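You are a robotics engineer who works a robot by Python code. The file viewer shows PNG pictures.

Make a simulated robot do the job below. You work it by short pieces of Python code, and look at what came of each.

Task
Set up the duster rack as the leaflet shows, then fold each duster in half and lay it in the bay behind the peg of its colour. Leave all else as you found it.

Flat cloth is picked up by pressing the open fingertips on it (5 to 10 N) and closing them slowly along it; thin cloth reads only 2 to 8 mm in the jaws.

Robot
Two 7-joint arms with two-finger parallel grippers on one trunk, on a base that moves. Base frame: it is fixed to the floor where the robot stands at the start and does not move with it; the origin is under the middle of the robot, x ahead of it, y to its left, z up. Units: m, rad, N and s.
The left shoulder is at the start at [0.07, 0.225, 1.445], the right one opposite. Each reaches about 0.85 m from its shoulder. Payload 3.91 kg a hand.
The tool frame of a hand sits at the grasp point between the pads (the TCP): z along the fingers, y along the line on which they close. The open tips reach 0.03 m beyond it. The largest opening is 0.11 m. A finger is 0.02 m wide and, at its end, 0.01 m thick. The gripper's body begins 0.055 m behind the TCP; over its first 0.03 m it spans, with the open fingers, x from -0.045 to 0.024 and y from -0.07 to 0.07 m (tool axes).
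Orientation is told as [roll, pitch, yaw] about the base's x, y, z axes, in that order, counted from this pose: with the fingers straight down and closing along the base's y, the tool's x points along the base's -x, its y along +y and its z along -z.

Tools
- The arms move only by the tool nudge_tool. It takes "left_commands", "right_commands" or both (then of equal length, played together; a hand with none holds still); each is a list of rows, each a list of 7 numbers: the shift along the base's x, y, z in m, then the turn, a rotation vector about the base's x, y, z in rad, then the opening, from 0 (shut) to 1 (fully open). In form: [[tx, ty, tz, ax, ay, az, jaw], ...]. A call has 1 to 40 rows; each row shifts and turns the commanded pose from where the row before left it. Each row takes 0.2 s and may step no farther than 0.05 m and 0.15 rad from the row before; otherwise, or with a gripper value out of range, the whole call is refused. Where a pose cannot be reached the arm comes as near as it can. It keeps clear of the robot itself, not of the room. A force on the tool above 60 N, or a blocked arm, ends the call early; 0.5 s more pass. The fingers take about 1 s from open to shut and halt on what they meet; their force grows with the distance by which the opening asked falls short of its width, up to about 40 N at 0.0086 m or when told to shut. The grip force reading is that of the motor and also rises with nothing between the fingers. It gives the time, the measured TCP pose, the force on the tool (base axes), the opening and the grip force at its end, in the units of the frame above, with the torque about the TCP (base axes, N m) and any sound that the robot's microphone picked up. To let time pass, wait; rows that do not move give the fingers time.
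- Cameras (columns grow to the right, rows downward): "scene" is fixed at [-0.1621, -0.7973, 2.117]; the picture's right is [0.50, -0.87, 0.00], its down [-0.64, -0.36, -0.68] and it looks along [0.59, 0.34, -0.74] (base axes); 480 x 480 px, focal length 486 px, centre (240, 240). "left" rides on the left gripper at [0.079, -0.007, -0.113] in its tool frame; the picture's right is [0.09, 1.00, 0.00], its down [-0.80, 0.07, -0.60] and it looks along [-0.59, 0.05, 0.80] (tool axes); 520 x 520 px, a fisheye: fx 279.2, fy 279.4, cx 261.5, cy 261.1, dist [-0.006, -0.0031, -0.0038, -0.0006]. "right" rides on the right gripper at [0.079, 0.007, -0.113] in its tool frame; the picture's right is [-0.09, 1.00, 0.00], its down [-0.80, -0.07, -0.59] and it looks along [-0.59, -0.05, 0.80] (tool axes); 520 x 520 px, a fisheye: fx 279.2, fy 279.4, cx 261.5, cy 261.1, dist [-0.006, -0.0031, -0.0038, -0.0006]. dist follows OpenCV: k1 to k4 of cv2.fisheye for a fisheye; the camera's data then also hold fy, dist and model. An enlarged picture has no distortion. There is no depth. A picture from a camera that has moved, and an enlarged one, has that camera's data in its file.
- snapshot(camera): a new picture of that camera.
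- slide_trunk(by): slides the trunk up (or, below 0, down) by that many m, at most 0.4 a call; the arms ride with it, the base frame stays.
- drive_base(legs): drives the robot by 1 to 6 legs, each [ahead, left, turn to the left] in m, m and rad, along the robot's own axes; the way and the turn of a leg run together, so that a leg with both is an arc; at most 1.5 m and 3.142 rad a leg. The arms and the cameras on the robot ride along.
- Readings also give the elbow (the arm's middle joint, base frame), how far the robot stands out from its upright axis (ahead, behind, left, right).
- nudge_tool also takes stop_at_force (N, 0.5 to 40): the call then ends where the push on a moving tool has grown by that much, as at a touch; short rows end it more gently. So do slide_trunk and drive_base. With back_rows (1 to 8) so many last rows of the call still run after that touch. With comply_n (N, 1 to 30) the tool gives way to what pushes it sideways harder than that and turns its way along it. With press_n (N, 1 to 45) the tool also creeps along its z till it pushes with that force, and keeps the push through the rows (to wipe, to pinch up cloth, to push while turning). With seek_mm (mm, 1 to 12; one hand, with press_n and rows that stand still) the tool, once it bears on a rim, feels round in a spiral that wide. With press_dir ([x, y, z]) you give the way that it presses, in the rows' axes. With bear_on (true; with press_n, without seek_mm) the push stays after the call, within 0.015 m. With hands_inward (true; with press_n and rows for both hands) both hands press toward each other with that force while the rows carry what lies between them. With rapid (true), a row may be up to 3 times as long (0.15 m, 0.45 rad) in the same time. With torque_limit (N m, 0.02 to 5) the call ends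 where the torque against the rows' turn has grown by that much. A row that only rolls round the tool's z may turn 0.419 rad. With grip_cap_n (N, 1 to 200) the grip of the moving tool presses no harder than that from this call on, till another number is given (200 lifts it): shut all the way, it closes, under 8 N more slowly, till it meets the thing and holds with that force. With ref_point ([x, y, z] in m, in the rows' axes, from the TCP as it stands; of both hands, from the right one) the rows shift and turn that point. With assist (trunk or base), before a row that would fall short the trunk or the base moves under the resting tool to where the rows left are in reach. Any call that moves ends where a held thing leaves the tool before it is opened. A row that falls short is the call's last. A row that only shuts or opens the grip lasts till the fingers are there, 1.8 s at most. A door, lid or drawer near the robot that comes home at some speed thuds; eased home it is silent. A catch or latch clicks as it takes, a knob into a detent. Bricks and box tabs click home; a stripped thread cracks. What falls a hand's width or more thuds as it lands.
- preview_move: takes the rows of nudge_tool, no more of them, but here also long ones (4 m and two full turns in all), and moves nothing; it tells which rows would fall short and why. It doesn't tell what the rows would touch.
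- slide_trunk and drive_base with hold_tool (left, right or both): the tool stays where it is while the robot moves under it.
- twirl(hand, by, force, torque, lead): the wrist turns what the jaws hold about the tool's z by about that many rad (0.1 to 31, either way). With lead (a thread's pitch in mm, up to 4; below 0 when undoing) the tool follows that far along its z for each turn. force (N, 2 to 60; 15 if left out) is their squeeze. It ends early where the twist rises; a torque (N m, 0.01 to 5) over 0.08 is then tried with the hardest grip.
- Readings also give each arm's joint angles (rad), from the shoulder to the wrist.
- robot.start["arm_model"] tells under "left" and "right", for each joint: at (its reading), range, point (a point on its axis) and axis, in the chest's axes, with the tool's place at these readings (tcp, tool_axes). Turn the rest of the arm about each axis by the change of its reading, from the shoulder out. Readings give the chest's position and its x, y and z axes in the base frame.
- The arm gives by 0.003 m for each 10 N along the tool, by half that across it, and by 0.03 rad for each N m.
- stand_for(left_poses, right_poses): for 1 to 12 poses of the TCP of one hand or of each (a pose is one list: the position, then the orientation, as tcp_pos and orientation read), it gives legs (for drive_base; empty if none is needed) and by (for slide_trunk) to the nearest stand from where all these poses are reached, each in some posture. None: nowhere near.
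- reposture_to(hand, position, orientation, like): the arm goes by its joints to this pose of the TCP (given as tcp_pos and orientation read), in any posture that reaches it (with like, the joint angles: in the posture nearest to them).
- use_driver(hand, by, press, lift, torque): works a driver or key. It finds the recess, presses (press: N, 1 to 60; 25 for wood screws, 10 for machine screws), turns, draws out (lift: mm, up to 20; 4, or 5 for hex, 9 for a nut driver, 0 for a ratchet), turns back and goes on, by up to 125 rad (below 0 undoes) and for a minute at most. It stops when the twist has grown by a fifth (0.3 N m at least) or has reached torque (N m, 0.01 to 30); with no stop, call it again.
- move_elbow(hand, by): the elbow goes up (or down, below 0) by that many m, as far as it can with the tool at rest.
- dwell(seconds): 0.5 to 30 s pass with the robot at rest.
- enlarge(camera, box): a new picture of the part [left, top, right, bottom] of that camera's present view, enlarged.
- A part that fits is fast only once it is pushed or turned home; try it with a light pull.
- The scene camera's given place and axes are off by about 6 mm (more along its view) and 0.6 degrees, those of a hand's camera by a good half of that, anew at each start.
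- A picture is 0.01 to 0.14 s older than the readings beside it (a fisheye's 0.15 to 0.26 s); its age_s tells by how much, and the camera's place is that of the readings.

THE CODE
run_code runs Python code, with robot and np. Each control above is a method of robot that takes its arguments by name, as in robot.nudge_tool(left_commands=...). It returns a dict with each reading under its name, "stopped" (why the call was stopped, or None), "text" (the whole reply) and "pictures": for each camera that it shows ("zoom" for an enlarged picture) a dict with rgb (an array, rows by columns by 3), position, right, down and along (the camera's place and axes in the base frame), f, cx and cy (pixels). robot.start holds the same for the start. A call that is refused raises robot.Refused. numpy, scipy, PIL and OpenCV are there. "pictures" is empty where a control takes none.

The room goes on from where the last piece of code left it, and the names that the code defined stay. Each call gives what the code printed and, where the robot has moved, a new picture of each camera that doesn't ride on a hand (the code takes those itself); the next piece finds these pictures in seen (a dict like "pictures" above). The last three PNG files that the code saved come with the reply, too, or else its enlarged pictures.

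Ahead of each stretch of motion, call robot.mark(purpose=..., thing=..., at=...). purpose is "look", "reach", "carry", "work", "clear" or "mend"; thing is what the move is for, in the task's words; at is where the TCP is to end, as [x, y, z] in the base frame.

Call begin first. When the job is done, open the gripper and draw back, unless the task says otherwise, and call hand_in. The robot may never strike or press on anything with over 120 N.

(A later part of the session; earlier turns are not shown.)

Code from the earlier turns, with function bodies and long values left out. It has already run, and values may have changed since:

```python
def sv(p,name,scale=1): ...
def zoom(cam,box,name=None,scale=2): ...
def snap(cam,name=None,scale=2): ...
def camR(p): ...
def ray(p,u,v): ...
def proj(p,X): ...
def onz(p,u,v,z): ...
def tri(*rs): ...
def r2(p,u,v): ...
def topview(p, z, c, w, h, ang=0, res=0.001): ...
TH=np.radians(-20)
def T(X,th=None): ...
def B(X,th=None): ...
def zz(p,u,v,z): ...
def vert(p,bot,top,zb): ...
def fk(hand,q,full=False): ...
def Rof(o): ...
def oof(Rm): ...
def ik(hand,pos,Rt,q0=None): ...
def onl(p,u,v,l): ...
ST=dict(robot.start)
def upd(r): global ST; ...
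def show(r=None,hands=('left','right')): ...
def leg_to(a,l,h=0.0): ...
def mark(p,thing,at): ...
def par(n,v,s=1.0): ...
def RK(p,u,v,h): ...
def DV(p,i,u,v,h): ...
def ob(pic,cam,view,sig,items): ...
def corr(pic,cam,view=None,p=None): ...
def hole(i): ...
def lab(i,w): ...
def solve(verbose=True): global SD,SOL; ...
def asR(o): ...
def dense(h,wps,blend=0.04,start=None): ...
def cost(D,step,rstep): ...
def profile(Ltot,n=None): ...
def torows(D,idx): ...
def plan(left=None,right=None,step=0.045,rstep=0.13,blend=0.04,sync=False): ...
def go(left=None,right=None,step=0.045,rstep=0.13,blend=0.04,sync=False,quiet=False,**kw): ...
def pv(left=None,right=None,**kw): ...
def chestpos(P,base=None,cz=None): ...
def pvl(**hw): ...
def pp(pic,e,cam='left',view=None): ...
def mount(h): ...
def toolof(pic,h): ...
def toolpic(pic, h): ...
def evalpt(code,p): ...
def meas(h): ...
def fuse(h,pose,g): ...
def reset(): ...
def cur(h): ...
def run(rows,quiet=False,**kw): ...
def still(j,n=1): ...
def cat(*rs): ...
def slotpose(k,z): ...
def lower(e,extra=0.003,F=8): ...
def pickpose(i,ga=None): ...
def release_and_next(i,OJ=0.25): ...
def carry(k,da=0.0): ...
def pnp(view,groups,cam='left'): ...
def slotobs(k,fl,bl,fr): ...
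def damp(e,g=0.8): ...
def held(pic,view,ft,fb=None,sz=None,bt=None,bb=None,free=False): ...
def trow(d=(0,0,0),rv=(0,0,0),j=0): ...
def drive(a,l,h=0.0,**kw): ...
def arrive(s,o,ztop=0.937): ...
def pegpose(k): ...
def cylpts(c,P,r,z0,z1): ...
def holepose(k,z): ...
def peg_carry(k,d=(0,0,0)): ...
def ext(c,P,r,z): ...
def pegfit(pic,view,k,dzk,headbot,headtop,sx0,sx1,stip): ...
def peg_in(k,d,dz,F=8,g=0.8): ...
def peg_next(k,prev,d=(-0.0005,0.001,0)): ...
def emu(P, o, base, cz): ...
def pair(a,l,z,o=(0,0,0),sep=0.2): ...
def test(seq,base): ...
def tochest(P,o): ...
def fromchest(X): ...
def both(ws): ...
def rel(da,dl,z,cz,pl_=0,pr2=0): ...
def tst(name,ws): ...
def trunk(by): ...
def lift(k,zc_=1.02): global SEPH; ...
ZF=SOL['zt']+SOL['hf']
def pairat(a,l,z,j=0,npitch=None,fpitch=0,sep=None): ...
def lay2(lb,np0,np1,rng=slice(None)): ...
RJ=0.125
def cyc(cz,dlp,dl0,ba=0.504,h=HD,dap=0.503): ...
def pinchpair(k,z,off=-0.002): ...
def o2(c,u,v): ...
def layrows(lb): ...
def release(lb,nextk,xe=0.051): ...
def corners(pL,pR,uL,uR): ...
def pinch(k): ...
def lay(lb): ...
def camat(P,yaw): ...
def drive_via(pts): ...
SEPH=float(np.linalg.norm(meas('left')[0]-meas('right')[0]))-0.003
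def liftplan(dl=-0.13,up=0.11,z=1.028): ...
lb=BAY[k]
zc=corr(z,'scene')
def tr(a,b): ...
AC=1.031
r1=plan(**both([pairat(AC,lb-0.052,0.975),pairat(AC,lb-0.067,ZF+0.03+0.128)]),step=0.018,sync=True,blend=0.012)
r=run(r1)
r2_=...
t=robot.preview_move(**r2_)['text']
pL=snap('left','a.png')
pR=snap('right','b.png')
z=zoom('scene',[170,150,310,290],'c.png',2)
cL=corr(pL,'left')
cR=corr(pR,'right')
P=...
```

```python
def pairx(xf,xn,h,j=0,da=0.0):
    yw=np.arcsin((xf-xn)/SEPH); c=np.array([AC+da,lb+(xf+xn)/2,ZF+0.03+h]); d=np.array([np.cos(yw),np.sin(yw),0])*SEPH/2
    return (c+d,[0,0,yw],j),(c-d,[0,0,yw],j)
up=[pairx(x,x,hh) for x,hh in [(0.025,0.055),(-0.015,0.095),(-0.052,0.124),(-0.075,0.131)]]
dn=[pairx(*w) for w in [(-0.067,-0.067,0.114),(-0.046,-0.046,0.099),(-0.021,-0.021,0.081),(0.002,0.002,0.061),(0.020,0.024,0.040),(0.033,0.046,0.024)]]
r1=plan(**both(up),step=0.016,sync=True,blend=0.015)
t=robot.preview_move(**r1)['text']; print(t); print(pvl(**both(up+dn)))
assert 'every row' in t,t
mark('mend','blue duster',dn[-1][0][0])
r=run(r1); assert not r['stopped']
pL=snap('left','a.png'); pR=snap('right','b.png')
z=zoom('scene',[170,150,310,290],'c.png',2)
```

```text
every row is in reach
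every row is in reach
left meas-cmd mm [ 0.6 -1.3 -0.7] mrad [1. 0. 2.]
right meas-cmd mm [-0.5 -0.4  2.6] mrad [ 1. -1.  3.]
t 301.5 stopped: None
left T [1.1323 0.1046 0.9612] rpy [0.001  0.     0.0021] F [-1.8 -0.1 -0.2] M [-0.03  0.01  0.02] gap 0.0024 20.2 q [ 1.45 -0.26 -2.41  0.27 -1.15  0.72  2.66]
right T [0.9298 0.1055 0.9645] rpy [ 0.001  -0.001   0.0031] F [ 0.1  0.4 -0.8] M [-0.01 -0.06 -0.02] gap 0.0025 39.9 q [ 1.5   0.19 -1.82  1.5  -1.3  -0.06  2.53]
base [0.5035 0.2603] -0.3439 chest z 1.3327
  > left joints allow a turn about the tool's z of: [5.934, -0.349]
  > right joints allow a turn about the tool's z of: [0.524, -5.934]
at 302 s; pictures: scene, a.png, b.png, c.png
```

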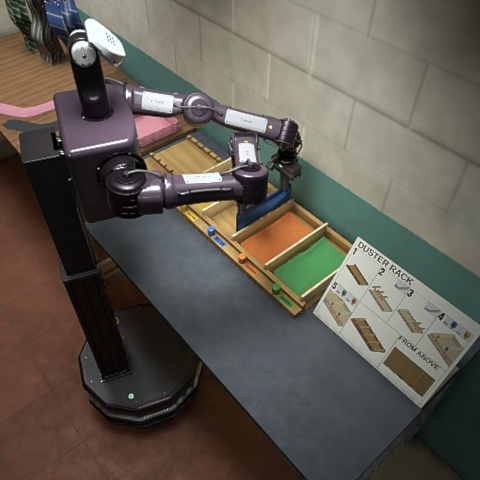

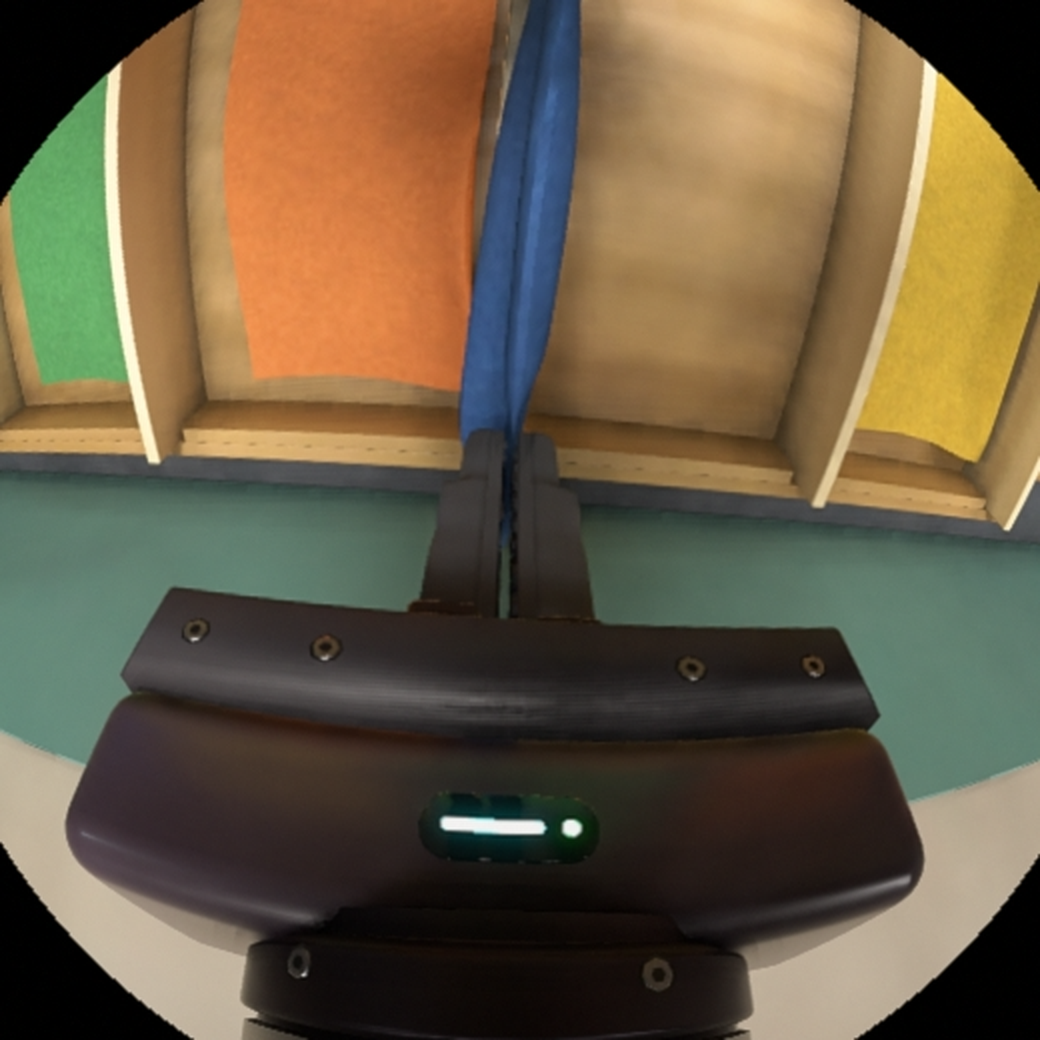

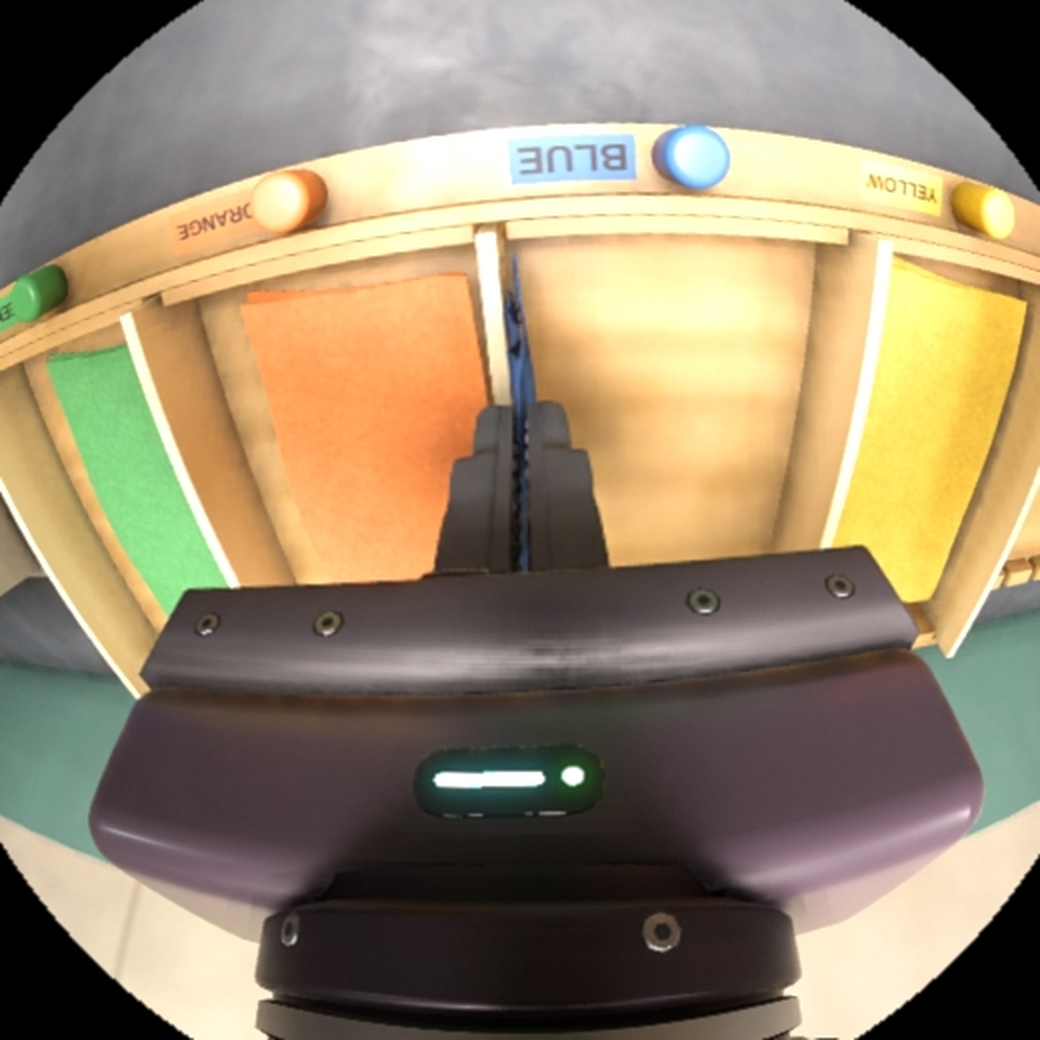

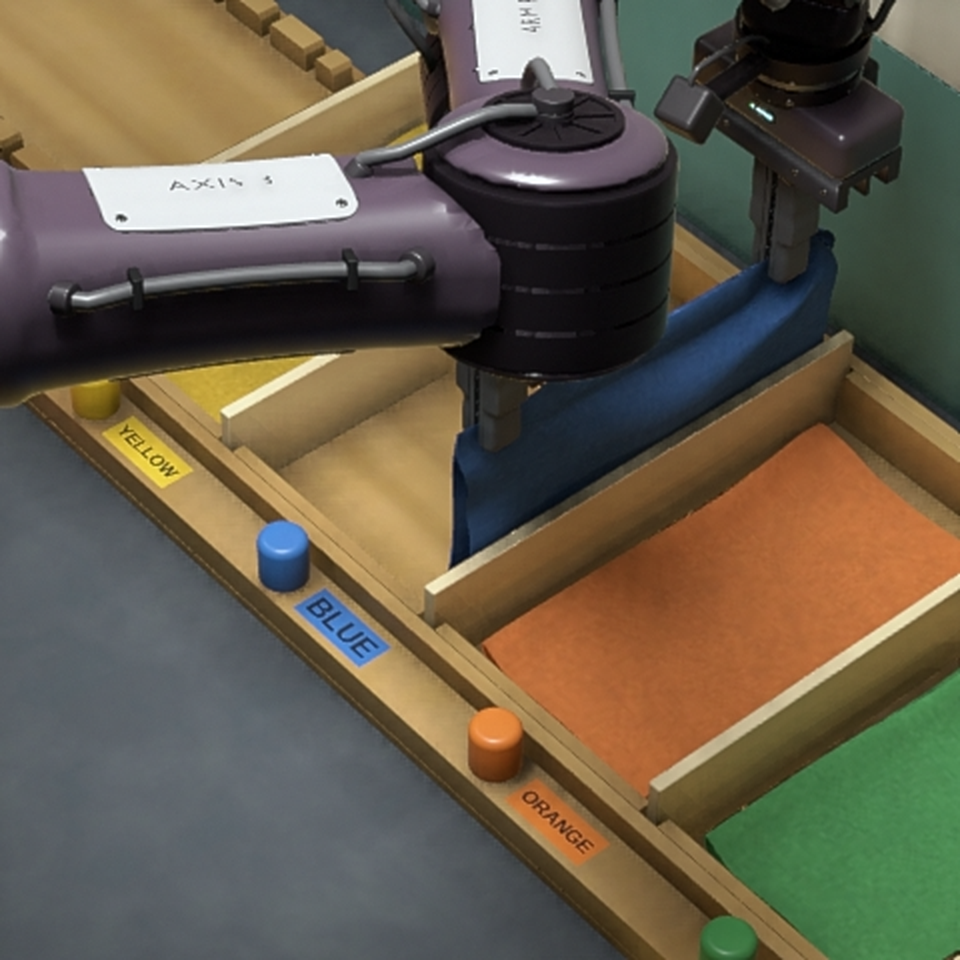

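```python
r2_=plan(**both(dn),step=0.012,sync=True,blend=0.01)
t=robot.preview_move(**r2_)['text']; assert 'every row' in t,t
run(r2_)
pL=snap('left','a.png'); pR=snap('right','b.png')
z=zoom('scene',[170,150,310,290],'c.png',2)
```

```text
left meas-cmd mm [-0.3  1.3  0.6] mrad [-4.  0. -1.]
right meas-cmd mm [-0.4  0.7  0.2] mrad [ 1.  2. -0.]
t 306.2 stopped: None
left T [1.1312 0.2152 0.8555] rpy [-0.004   0.     -0.0659] F [-0.4  0.2 -0.3] M [0.02 0.02 0.  ] gap 0.0024 20.1 q [ 1.35  0.15 -2.13  0.66 -1.01  0.3   2.52]
right T [0.9301 0.2275 0.8551] rpy [ 0.001   0.002  -0.0649] F [-0.3 -0.5 -0.5] M [-0.01  0.03 -0.02] gap 0.0025 40.2 q [ 1.25 -0.22 -1.93  1.03 -1.17 -0.13  2.57]
base [0.5035 0.2603] -0.3439 chest z 1.3334
  > left joints allow a turn about the tool's z of: [5.76, -2.618]
  > right joints allow a turn about the tool's z of: [1.047, -1.745]
at 306 s; pictures: scene, a.png, b.png, c.png
```

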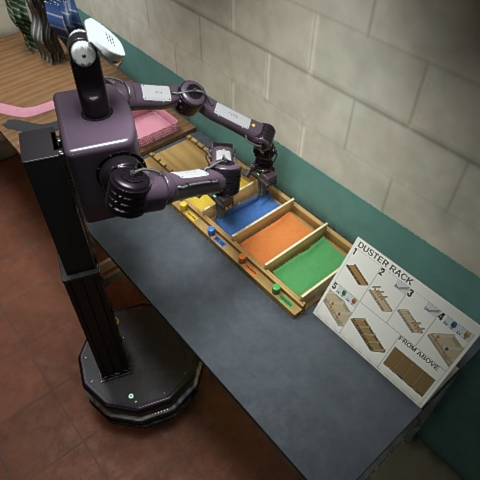

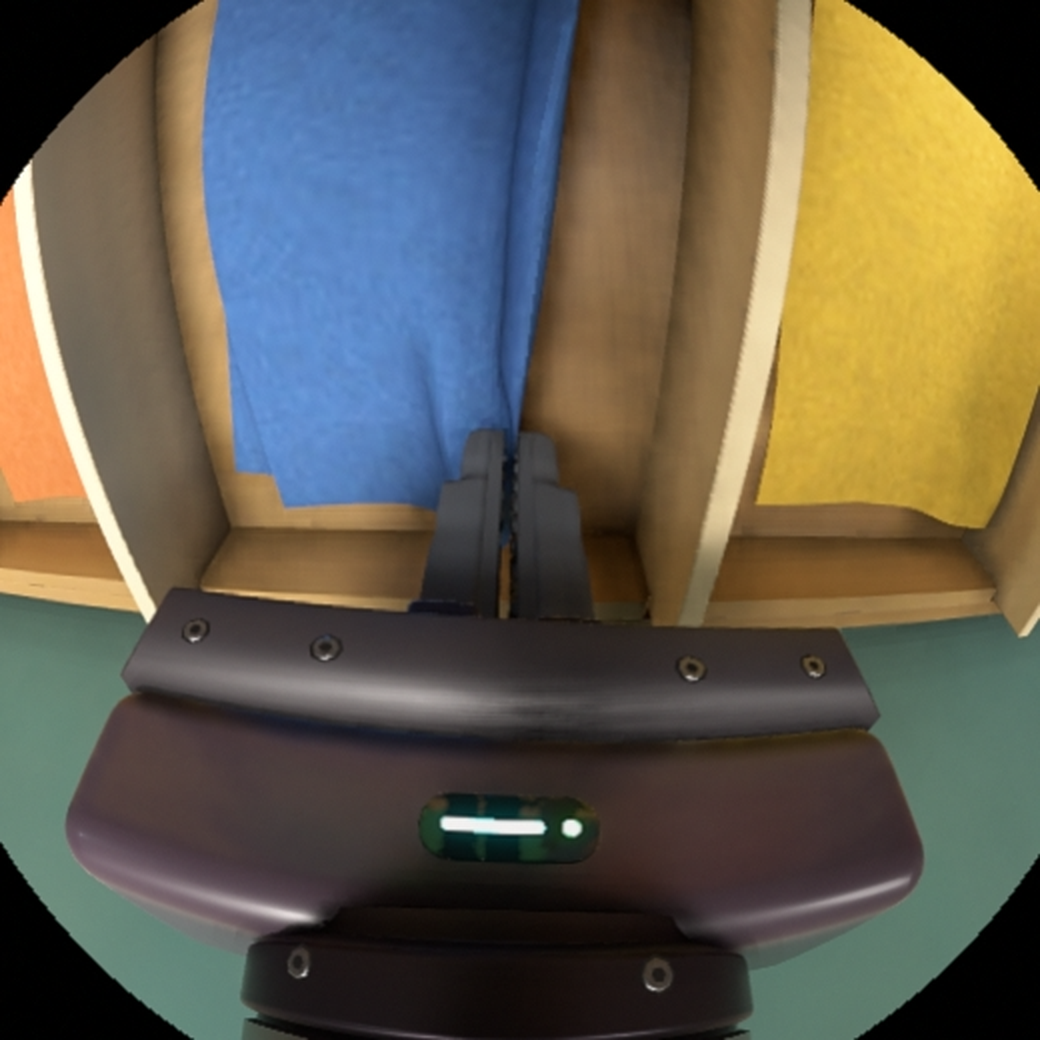

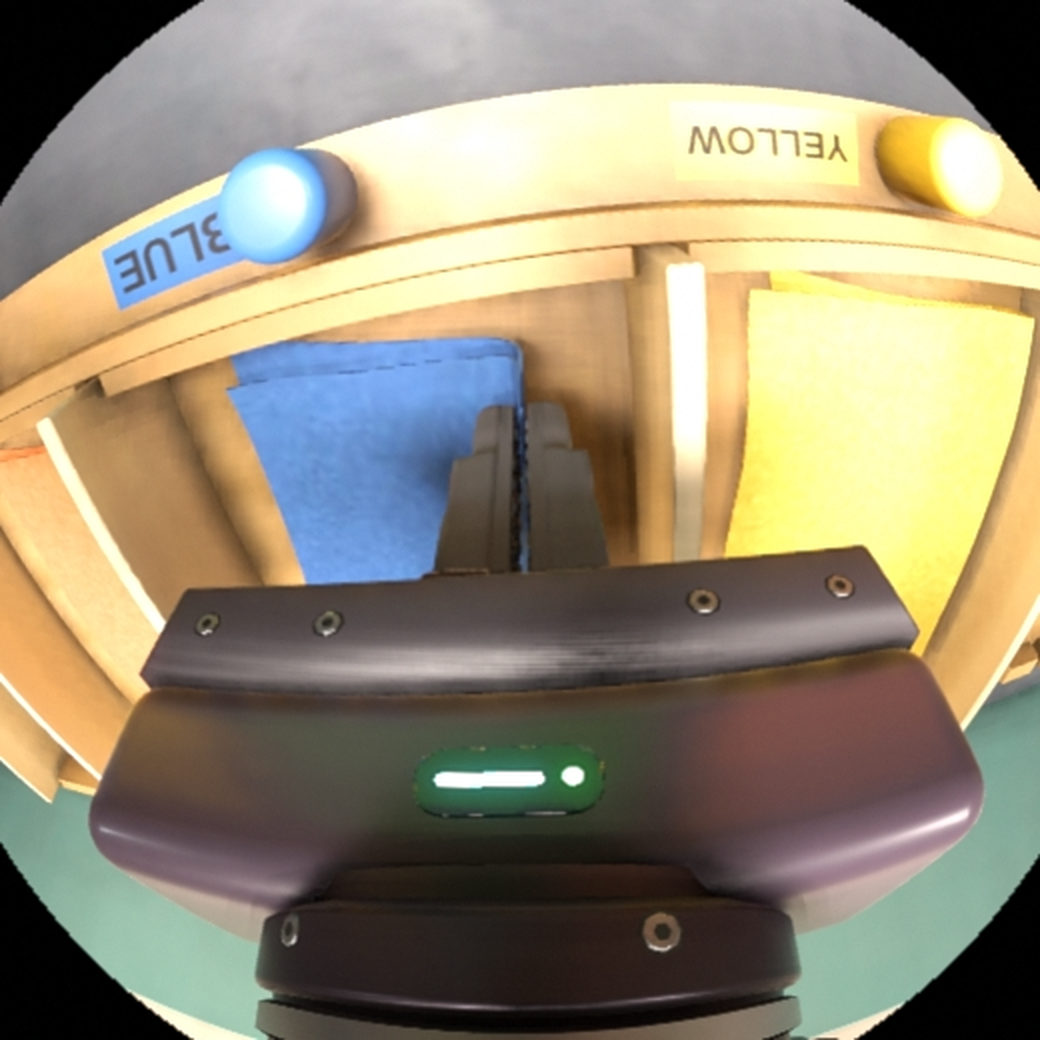

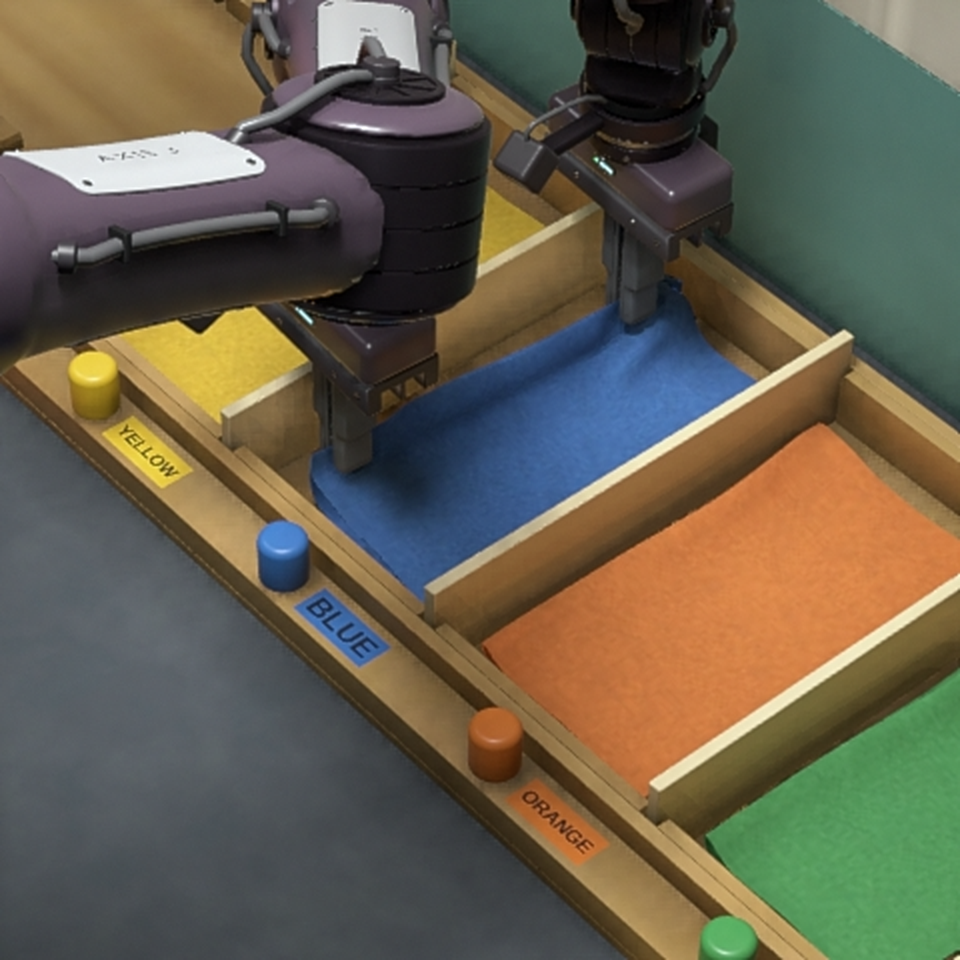

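```python
cL=corr(pL,'left'); cR=corr(pR,'right')
P=[T(onz(c_,uv[0]/2,uv[1]/2,ZF+0.002))-[0,lb,0] for c_,uv in [(cL,(237,472)),(cL,(285,507)),(cR,(230,356)),(cR,(227,390))]]
print(np.array(P)); print([np.linalg.norm(P[i]-P[i+1]) for i in (0,2)])
```

```text
[[ 1.1486 -0.0708  0.8029]
 [ 1.1645 -0.0535  0.8029]
 [ 0.8936 -0.0487  0.8029]
 [ 0.9053 -0.0548  0.8029]]
[np.float64(0.023446187860115746), np.float64(0.01317924147939967)]
at 306 s; pictures: none, as the robot has not moved
```

```python
w=pairx(0.033,0.052,0.025,da=-0.006)
rows=plan(**both([w]),step=0.004,sync=True)
t=robot.preview_move(**rows)['text']; assert 'every row' in t,t
mark('mend','blue duster',w[0][0])
run(rows)
pL=snap('left','a.png'); pR=snap('right','b.png')
```

```text
left meas-cmd mm [-0.8  2.2  0.6] mrad [ 2. -1. -0.]
right meas-cmd mm [ 0.8 -0.2 -1.2] mrad [ 4. -0. -3.]
t 307.6 stopped: None
left T [1.1245 0.216  0.8565] rpy [ 0.002  -0.001  -0.0949] F [-0.   0.3  0.4] M [ 0.01  0.01 -0.01] gap 0.0024 20.4 q [ 1.36  0.18 -2.12  0.73 -1.01  0.26  2.51]
right T [0.9255 0.2327 0.8547] rpy [ 0.004   0.     -0.0979] F [ 0.1 -0.5 -0.1] M [-0.01 -0.04  0.02] gap 0.0025 40.2 q [ 1.22 -0.22 -1.88  1.03 -1.19 -0.19  2.59]
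base [0.5035 0.2603] -0.3439 chest z 1.3348
  > left joints allow a turn about the tool's z of: [5.76, -2.443]
  > right joints allow a turn about the tool's z of: [0.873, -1.92]
at 308 s; pictures: scene, a.png, b.png
```

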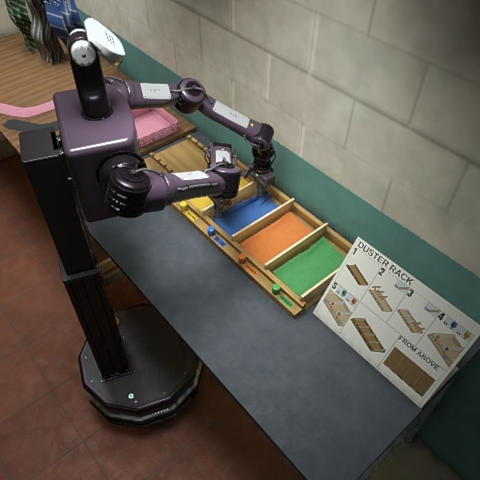

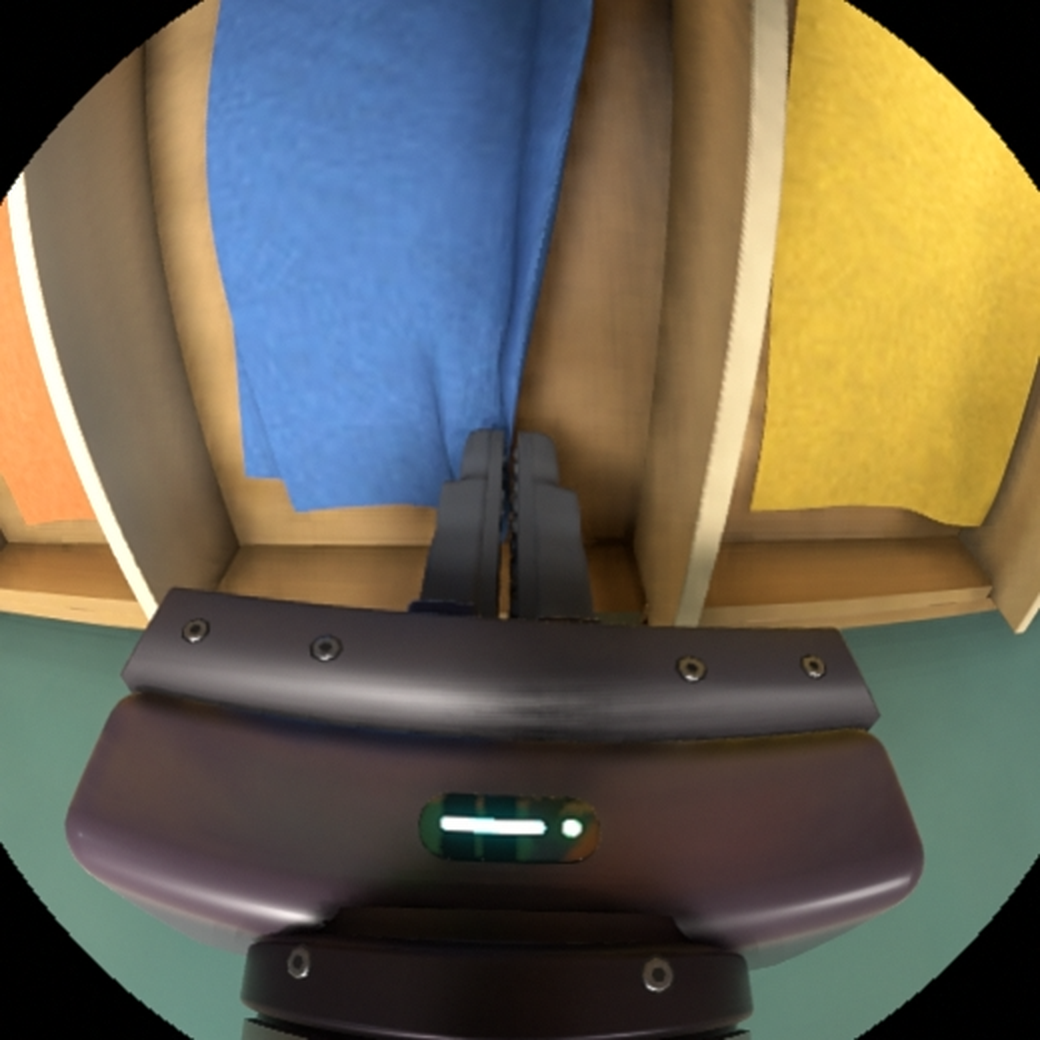

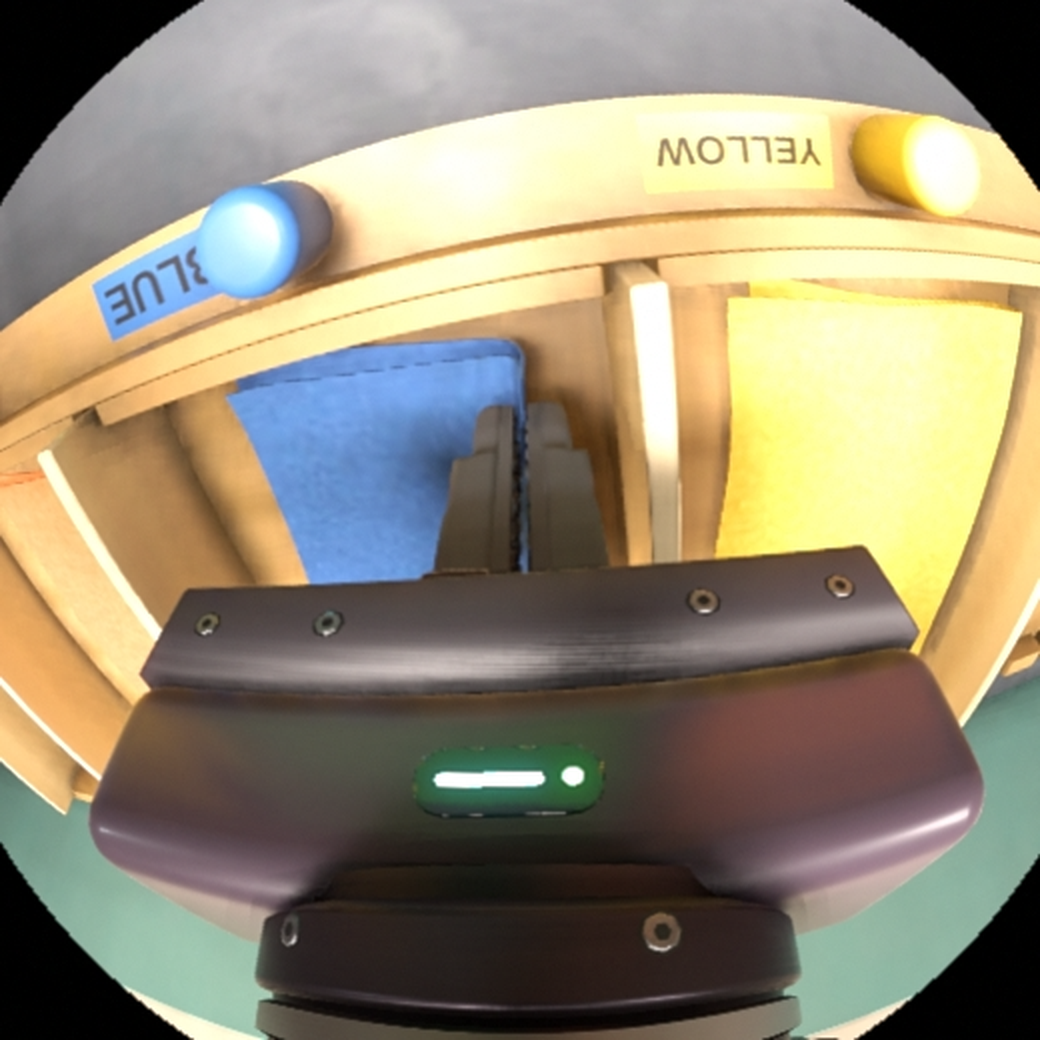

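```python
cL=corr(pL,'left'); cR=corr(pR,'right')
P=[T(onz(c_,uv[0]/2,uv[1]/2,ZF+0.002))-[0,lb,0] for c_,uv in [(cL,(246,476)),(cL,(296,511)),(cR,(237,379)),(cR,(226,397))]]
print(np.array(P)); print([np.linalg.norm(P[i]-P[i+1]) for i in (0,2)])
b=T([*ST['robot x, y, heading'][:2],0])
end=pairat(b[0]+0.48,b[1]-0.058,0.97,j=1.0,sep=0.2)
mark('clear','blue duster',end[0][0])
run({'left_commands':still(RJ,3),'right_commands':still(RJ,3)})
rows=plan(**both([pairx(0.034,0.052,0.072,j=RJ,da=-0.006),end]),step=0.022,sync=True,blend=0.015)
t=robot.preview_move(**rows)['text']; print(t); assert 'every row' in t,t
run(rows)
pL=snap('left','a.png'); pR=snap('right','b.png')
z=zoom('scene',[170,150,310,290],'c.png',2)
```

```text
[[ 1.1398 -0.0677  0.8029]
 [ 1.1564 -0.0502  0.8029]
 [ 0.8932 -0.042   0.8029]
 [ 0.8983 -0.0493  0.8029]]
[np.float64(0.024114849141240485), np.float64(0.008957001498813899)]
left meas-cmd mm [-0.8  1.4  0.6] mrad [ 2.  0. -0.]
right meas-cmd mm [0.4 0.3 0.2] mrad [ 3.  2. -3.]
t 308.8 stopped: None
left T [1.1243 0.2158 0.8567] rpy [ 0.002   0.     -0.0949] F [ 0.5 -0.5  0.3] M [-0.02 -0.01  0.05] gap 0.0132 0.0 q [ 1.36  0.18 -2.11  0.73 -1.01  0.26  2.51]
right T [0.9253 0.2331 0.8558] rpy [ 0.004   0.002  -0.0979] F [ 0.2 -0.5 -0.6] M [-0.02  0.02  0.02] gap 0.0134 0.0 q [ 1.22 -0.22 -1.88  1.04 -1.19 -0.19  2.6 ]
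base [0.5035 0.2603] -0.3439 chest z 1.3349
  > left joints allow a turn about the tool's z of: [5.76, -2.443]
  > right joints allow a turn about the tool's z of: [0.873, -1.92]
every row is in reach
left meas-cmd mm [-2.7  1.6  1.4] mrad [-1.  0. -7.]
right meas-cmd mm [-0.2  0.3 -0.3] mrad [ 0.  0. -4.]
t 311.0 stopped: None
left T [1.0808 0.204  0.9714] rpy [-0.001   0.     -0.0069] F [0.3 0.6 1.4] M [-0.04 -0.05 -0.03] gap 0.1099 0.1 q [ 1.58  0.38 -1.93  1.23 -1.23  0.12  2.78]
right T [0.8834 0.2026 0.9697] rpy [ 0.      0.     -0.0039] F [ 0.3 -0.5 -0.2] M [ 0.04 -0.03  0.02] gap 0.1099 0.1 q [ 1.49 -0.01 -1.82  1.57 -1.33 -0.08  2.81]
base [0.5035 0.2603] -0.3439 chest z 1.3344
  > left joints allow a turn about the tool's z of: [6.109, -0.349]
  > right joints allow a turn about the tool's z of: [0.175, -4.014]
at 311 s; pictures: scene, a.png, b.png, c.png
```

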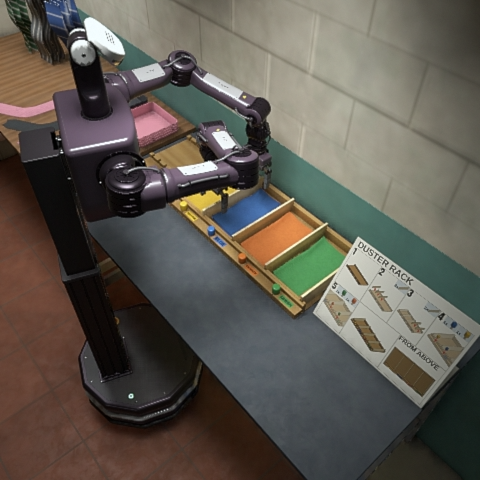

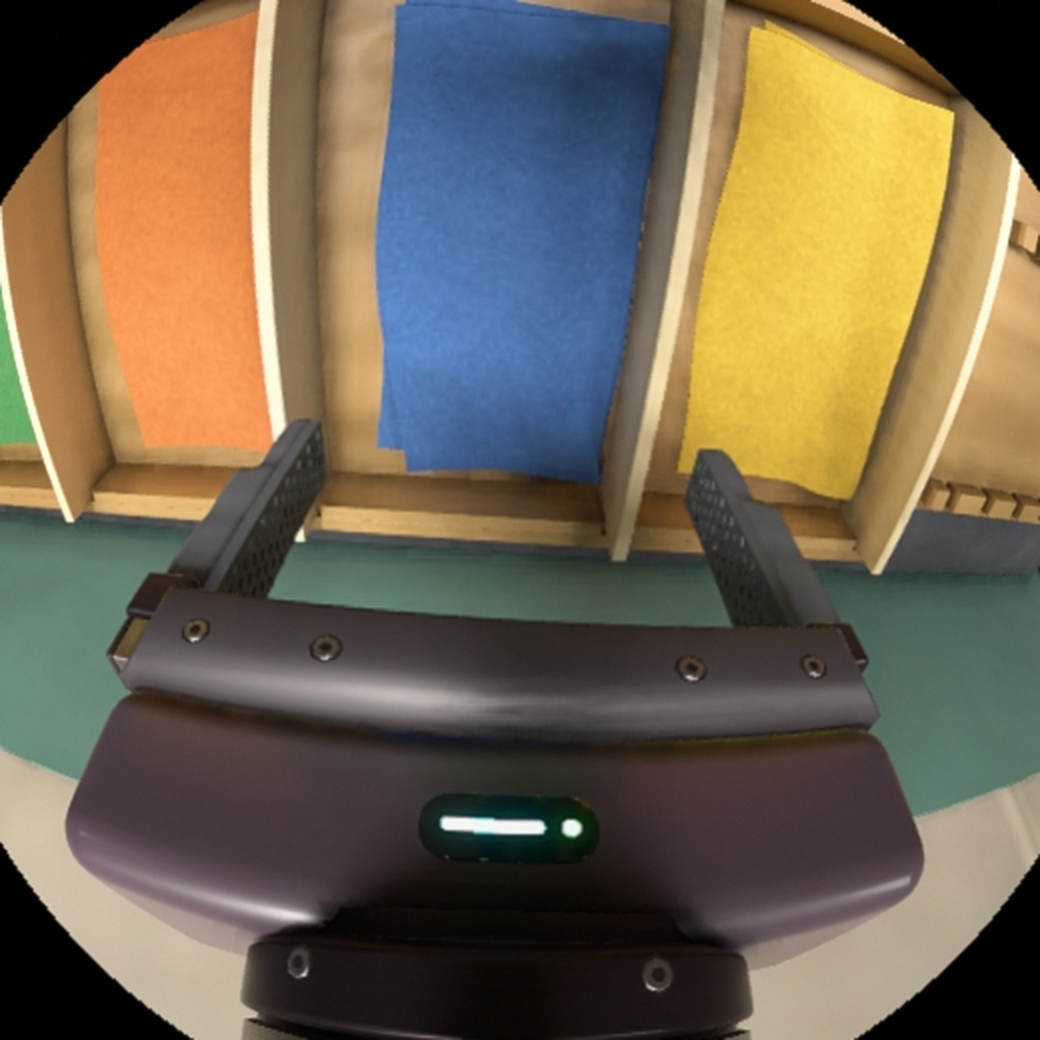

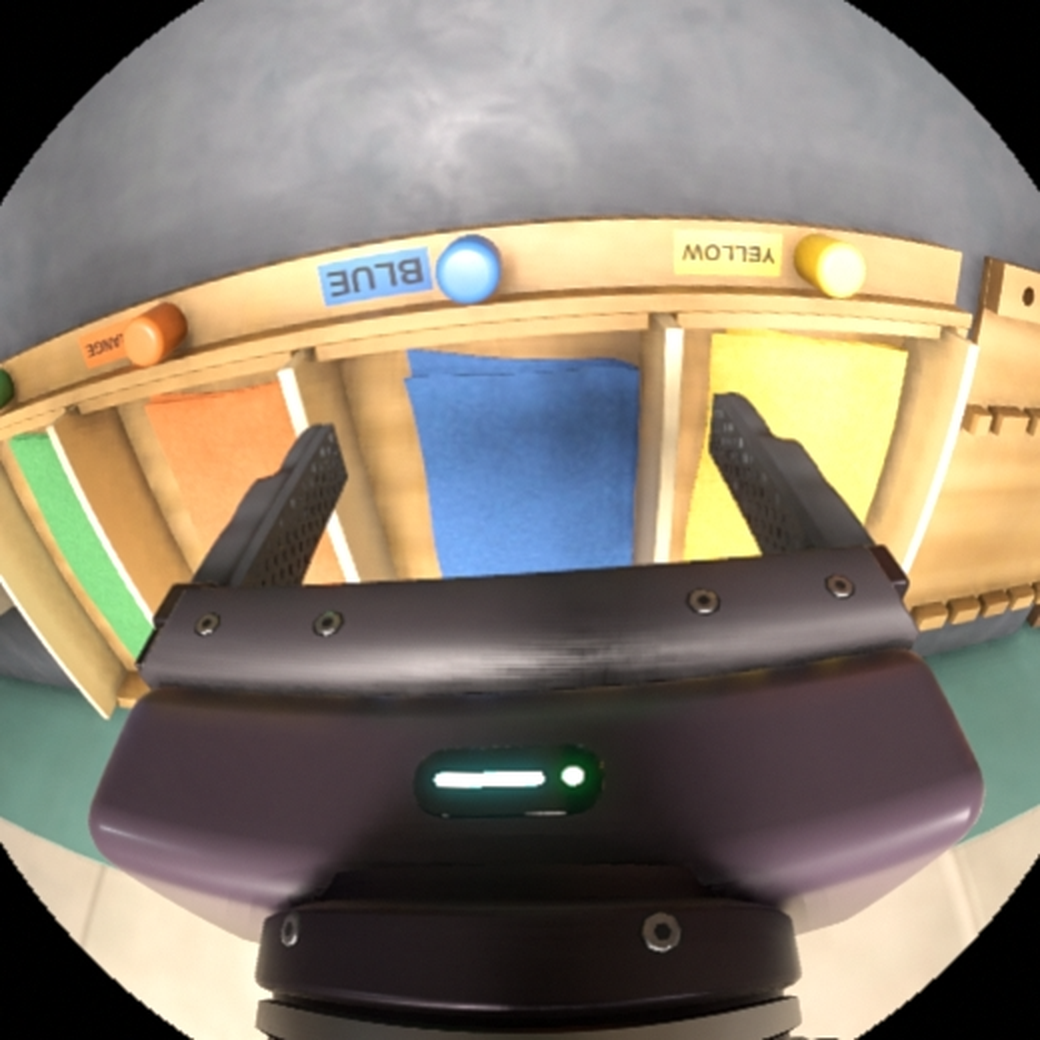

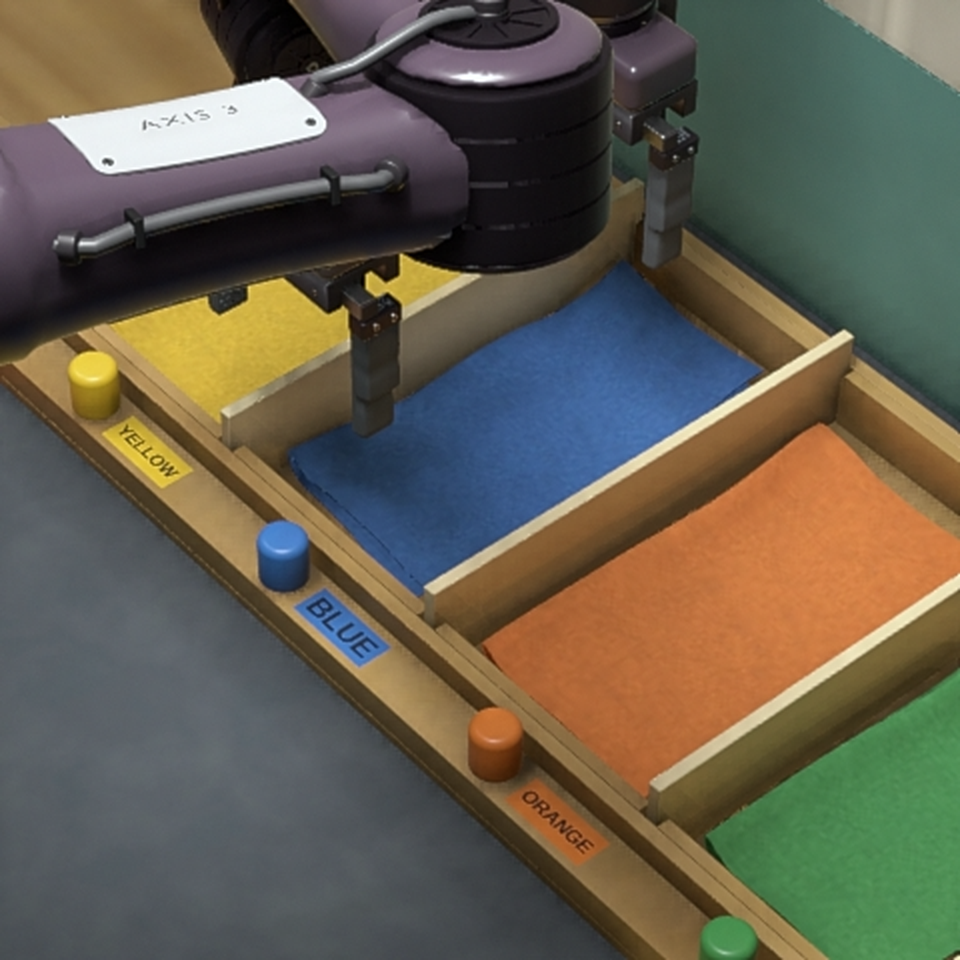

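```python
cL=corr(pL,'left'); cR=corr(pR,'right')
P=[T(onz(c_,uv[0]/2,uv[1]/2,ZF+0.002))-[0,lb,0] for c_,uv in [(cL,(378,447)),(cL,(407,471)),(cR,(408,350)),(cR,(405,379)),(cL,(600,485)),(cR,(638,367))]]
print(np.array(P)); print([np.linalg.norm(P[i]-P[i+1]) for i in (0,2)])
z1=zoom('left',[170,130,340,300],'a.png',2)
z2=zoom('scene',[205,175,285,255],'b.png',2)
```

```text
[[ 1.1571 -0.0527  0.8029]
 [ 1.1724 -0.0357  0.8029]
 [ 0.8954 -0.0406  0.8029]
 [ 0.9117 -0.0452  0.8029]
 [ 1.1734  0.0801  0.8029]
 [ 0.9155  0.0804  0.8029]]
[np.float64(0.022876501168470564), np.float64(0.016979697567332957)]
at 311 s; pictures: a.png, b.png
```

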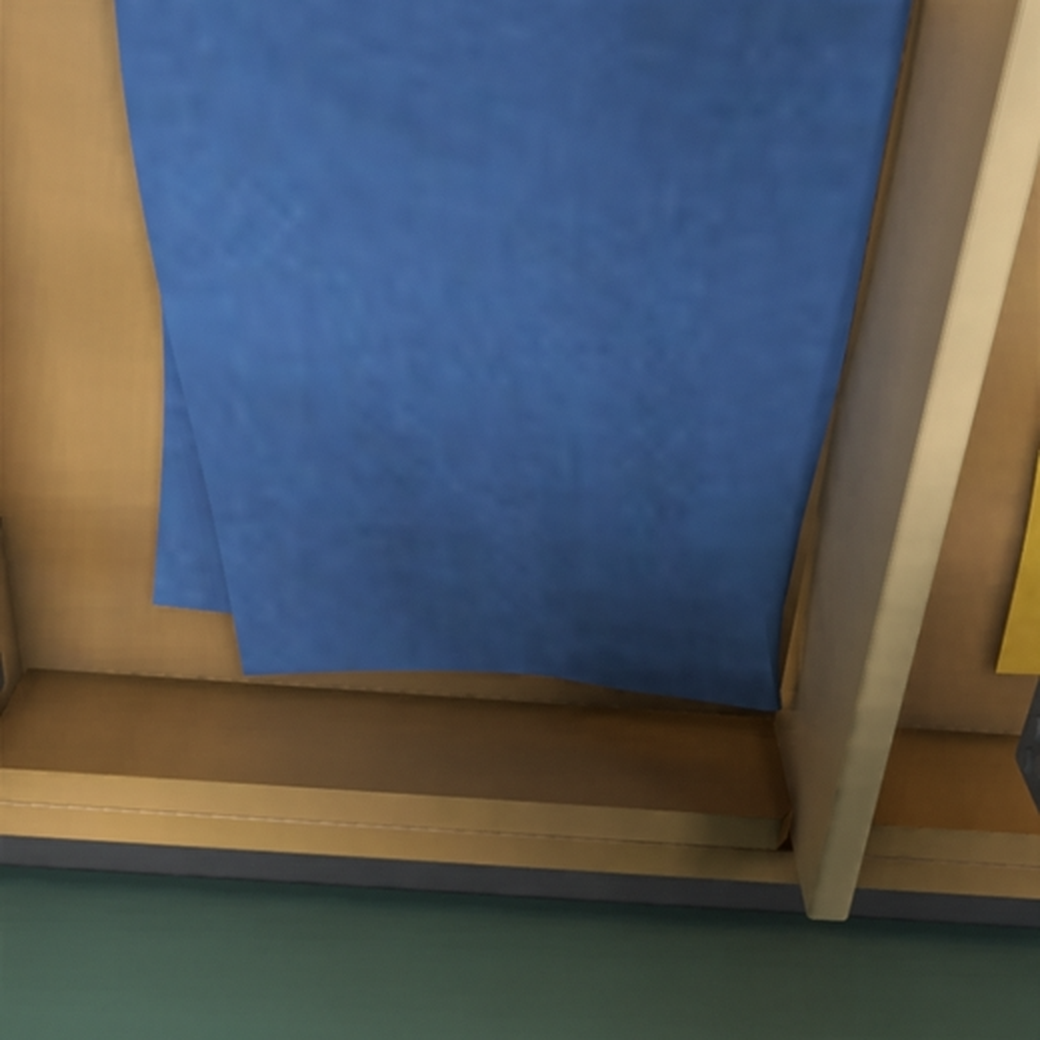

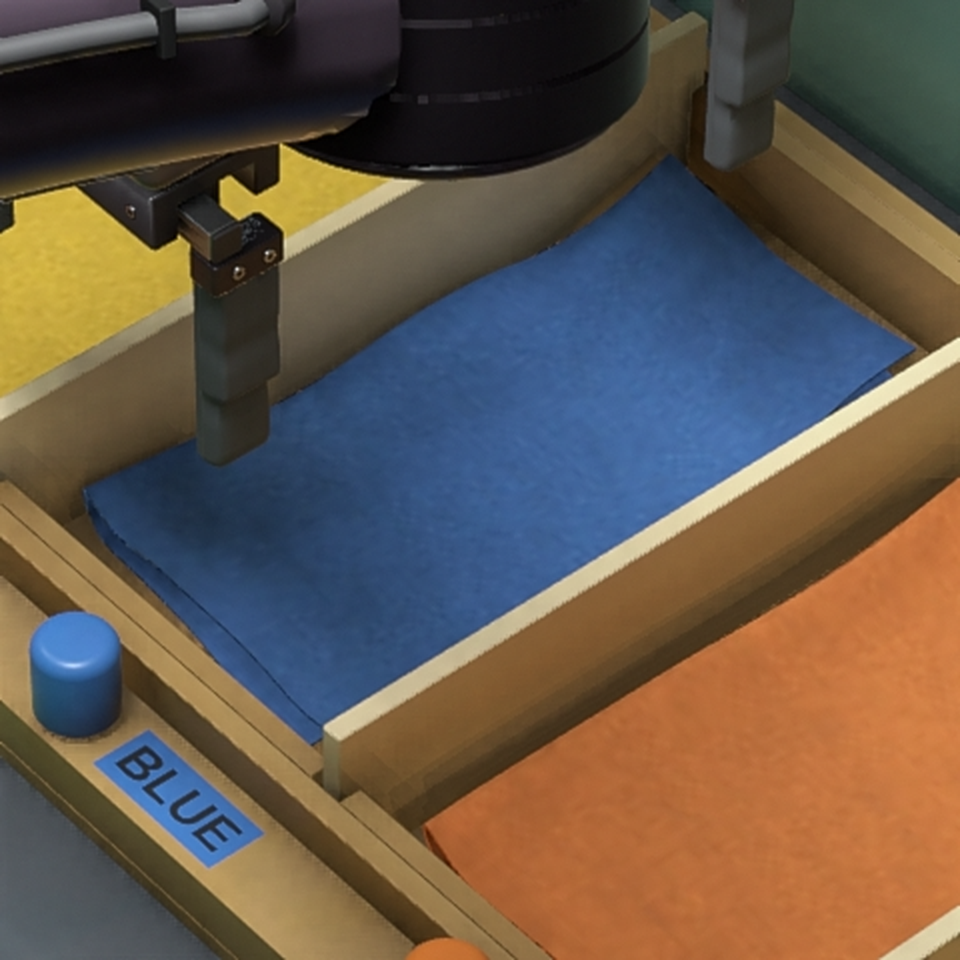

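```python
zs=corr(z2,'scene'); zl=corr(z1,'left')
print('far fold',tr((zs,(668,155)),(zl,(778,710))))
print('far top corner',tr((zs,(916,350)),(zl,(246,675))))
print('near fold',tr((zs,(84,492)),(cR,(638,367))))
for uv in [(668,155),(440,297),(560,243),(84,492)]: print(uv,onl(zs,uv[0]/2,uv[1]/2,lb+0.079))
```

```text
far fold (array([1.1643, 0.2591, 0.816 ]), np.float64(0.0018262289097894788))
far top corner (array([1.1732, 0.1463, 0.802 ]), np.float64(0.001693171657913834))
near fold (array([0.9118, 0.2589, 0.8149]), np.float64(0.0016908037989925454))
(668, 155) [1.164  0.2599 0.8149]
(440, 297) [1.0628 0.2599 0.8097]
(560, 243) [1.1159 0.2599 0.8029]
(84, 492) [0.9134 0.2599 0.8136]
at 311 s; pictures: none, as the robot has not moved
```

```python
b=T([*ST['robot x, y, heading'][:2],0])
mark('clear','duster rack',meas('left')[0]-[0.42,0,0])
r=drive(b[0]-0.42,b[1],ST['robot x, y, heading'][2]-TH)
ps=snap('scene','a.png')
z=zoom('scene',[160,140,360,340],'b.png',2)
sv(robot.start['pictures']['scene'],'c.png',2)
```

```text
t 314.1 stopped: None
left T [0.6537 0.212  0.9706] rpy [-0.001  -0.002   0.0111] F [-0.1  0.1  0.3] M [ 0.01 -0.02  0.01] gap 0.1099 0.1 q [ 1.58  0.38 -1.93  1.23 -1.23  0.12  2.78]
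right T [0.4547 0.2089 0.9695] rpy [-0.004  -0.002   0.0111] F [-0.3  0.6  0.3] M [-0.02  0.03 -0.01] gap 0.1099 0.1 q [ 1.49 -0.01 -1.82  1.57 -1.33 -0.08  2.81]
base [0.0735 0.2598] -0.3329 chest z 1.3357
at 314 s; pictures: scene, a.png, b.png, c.png
```

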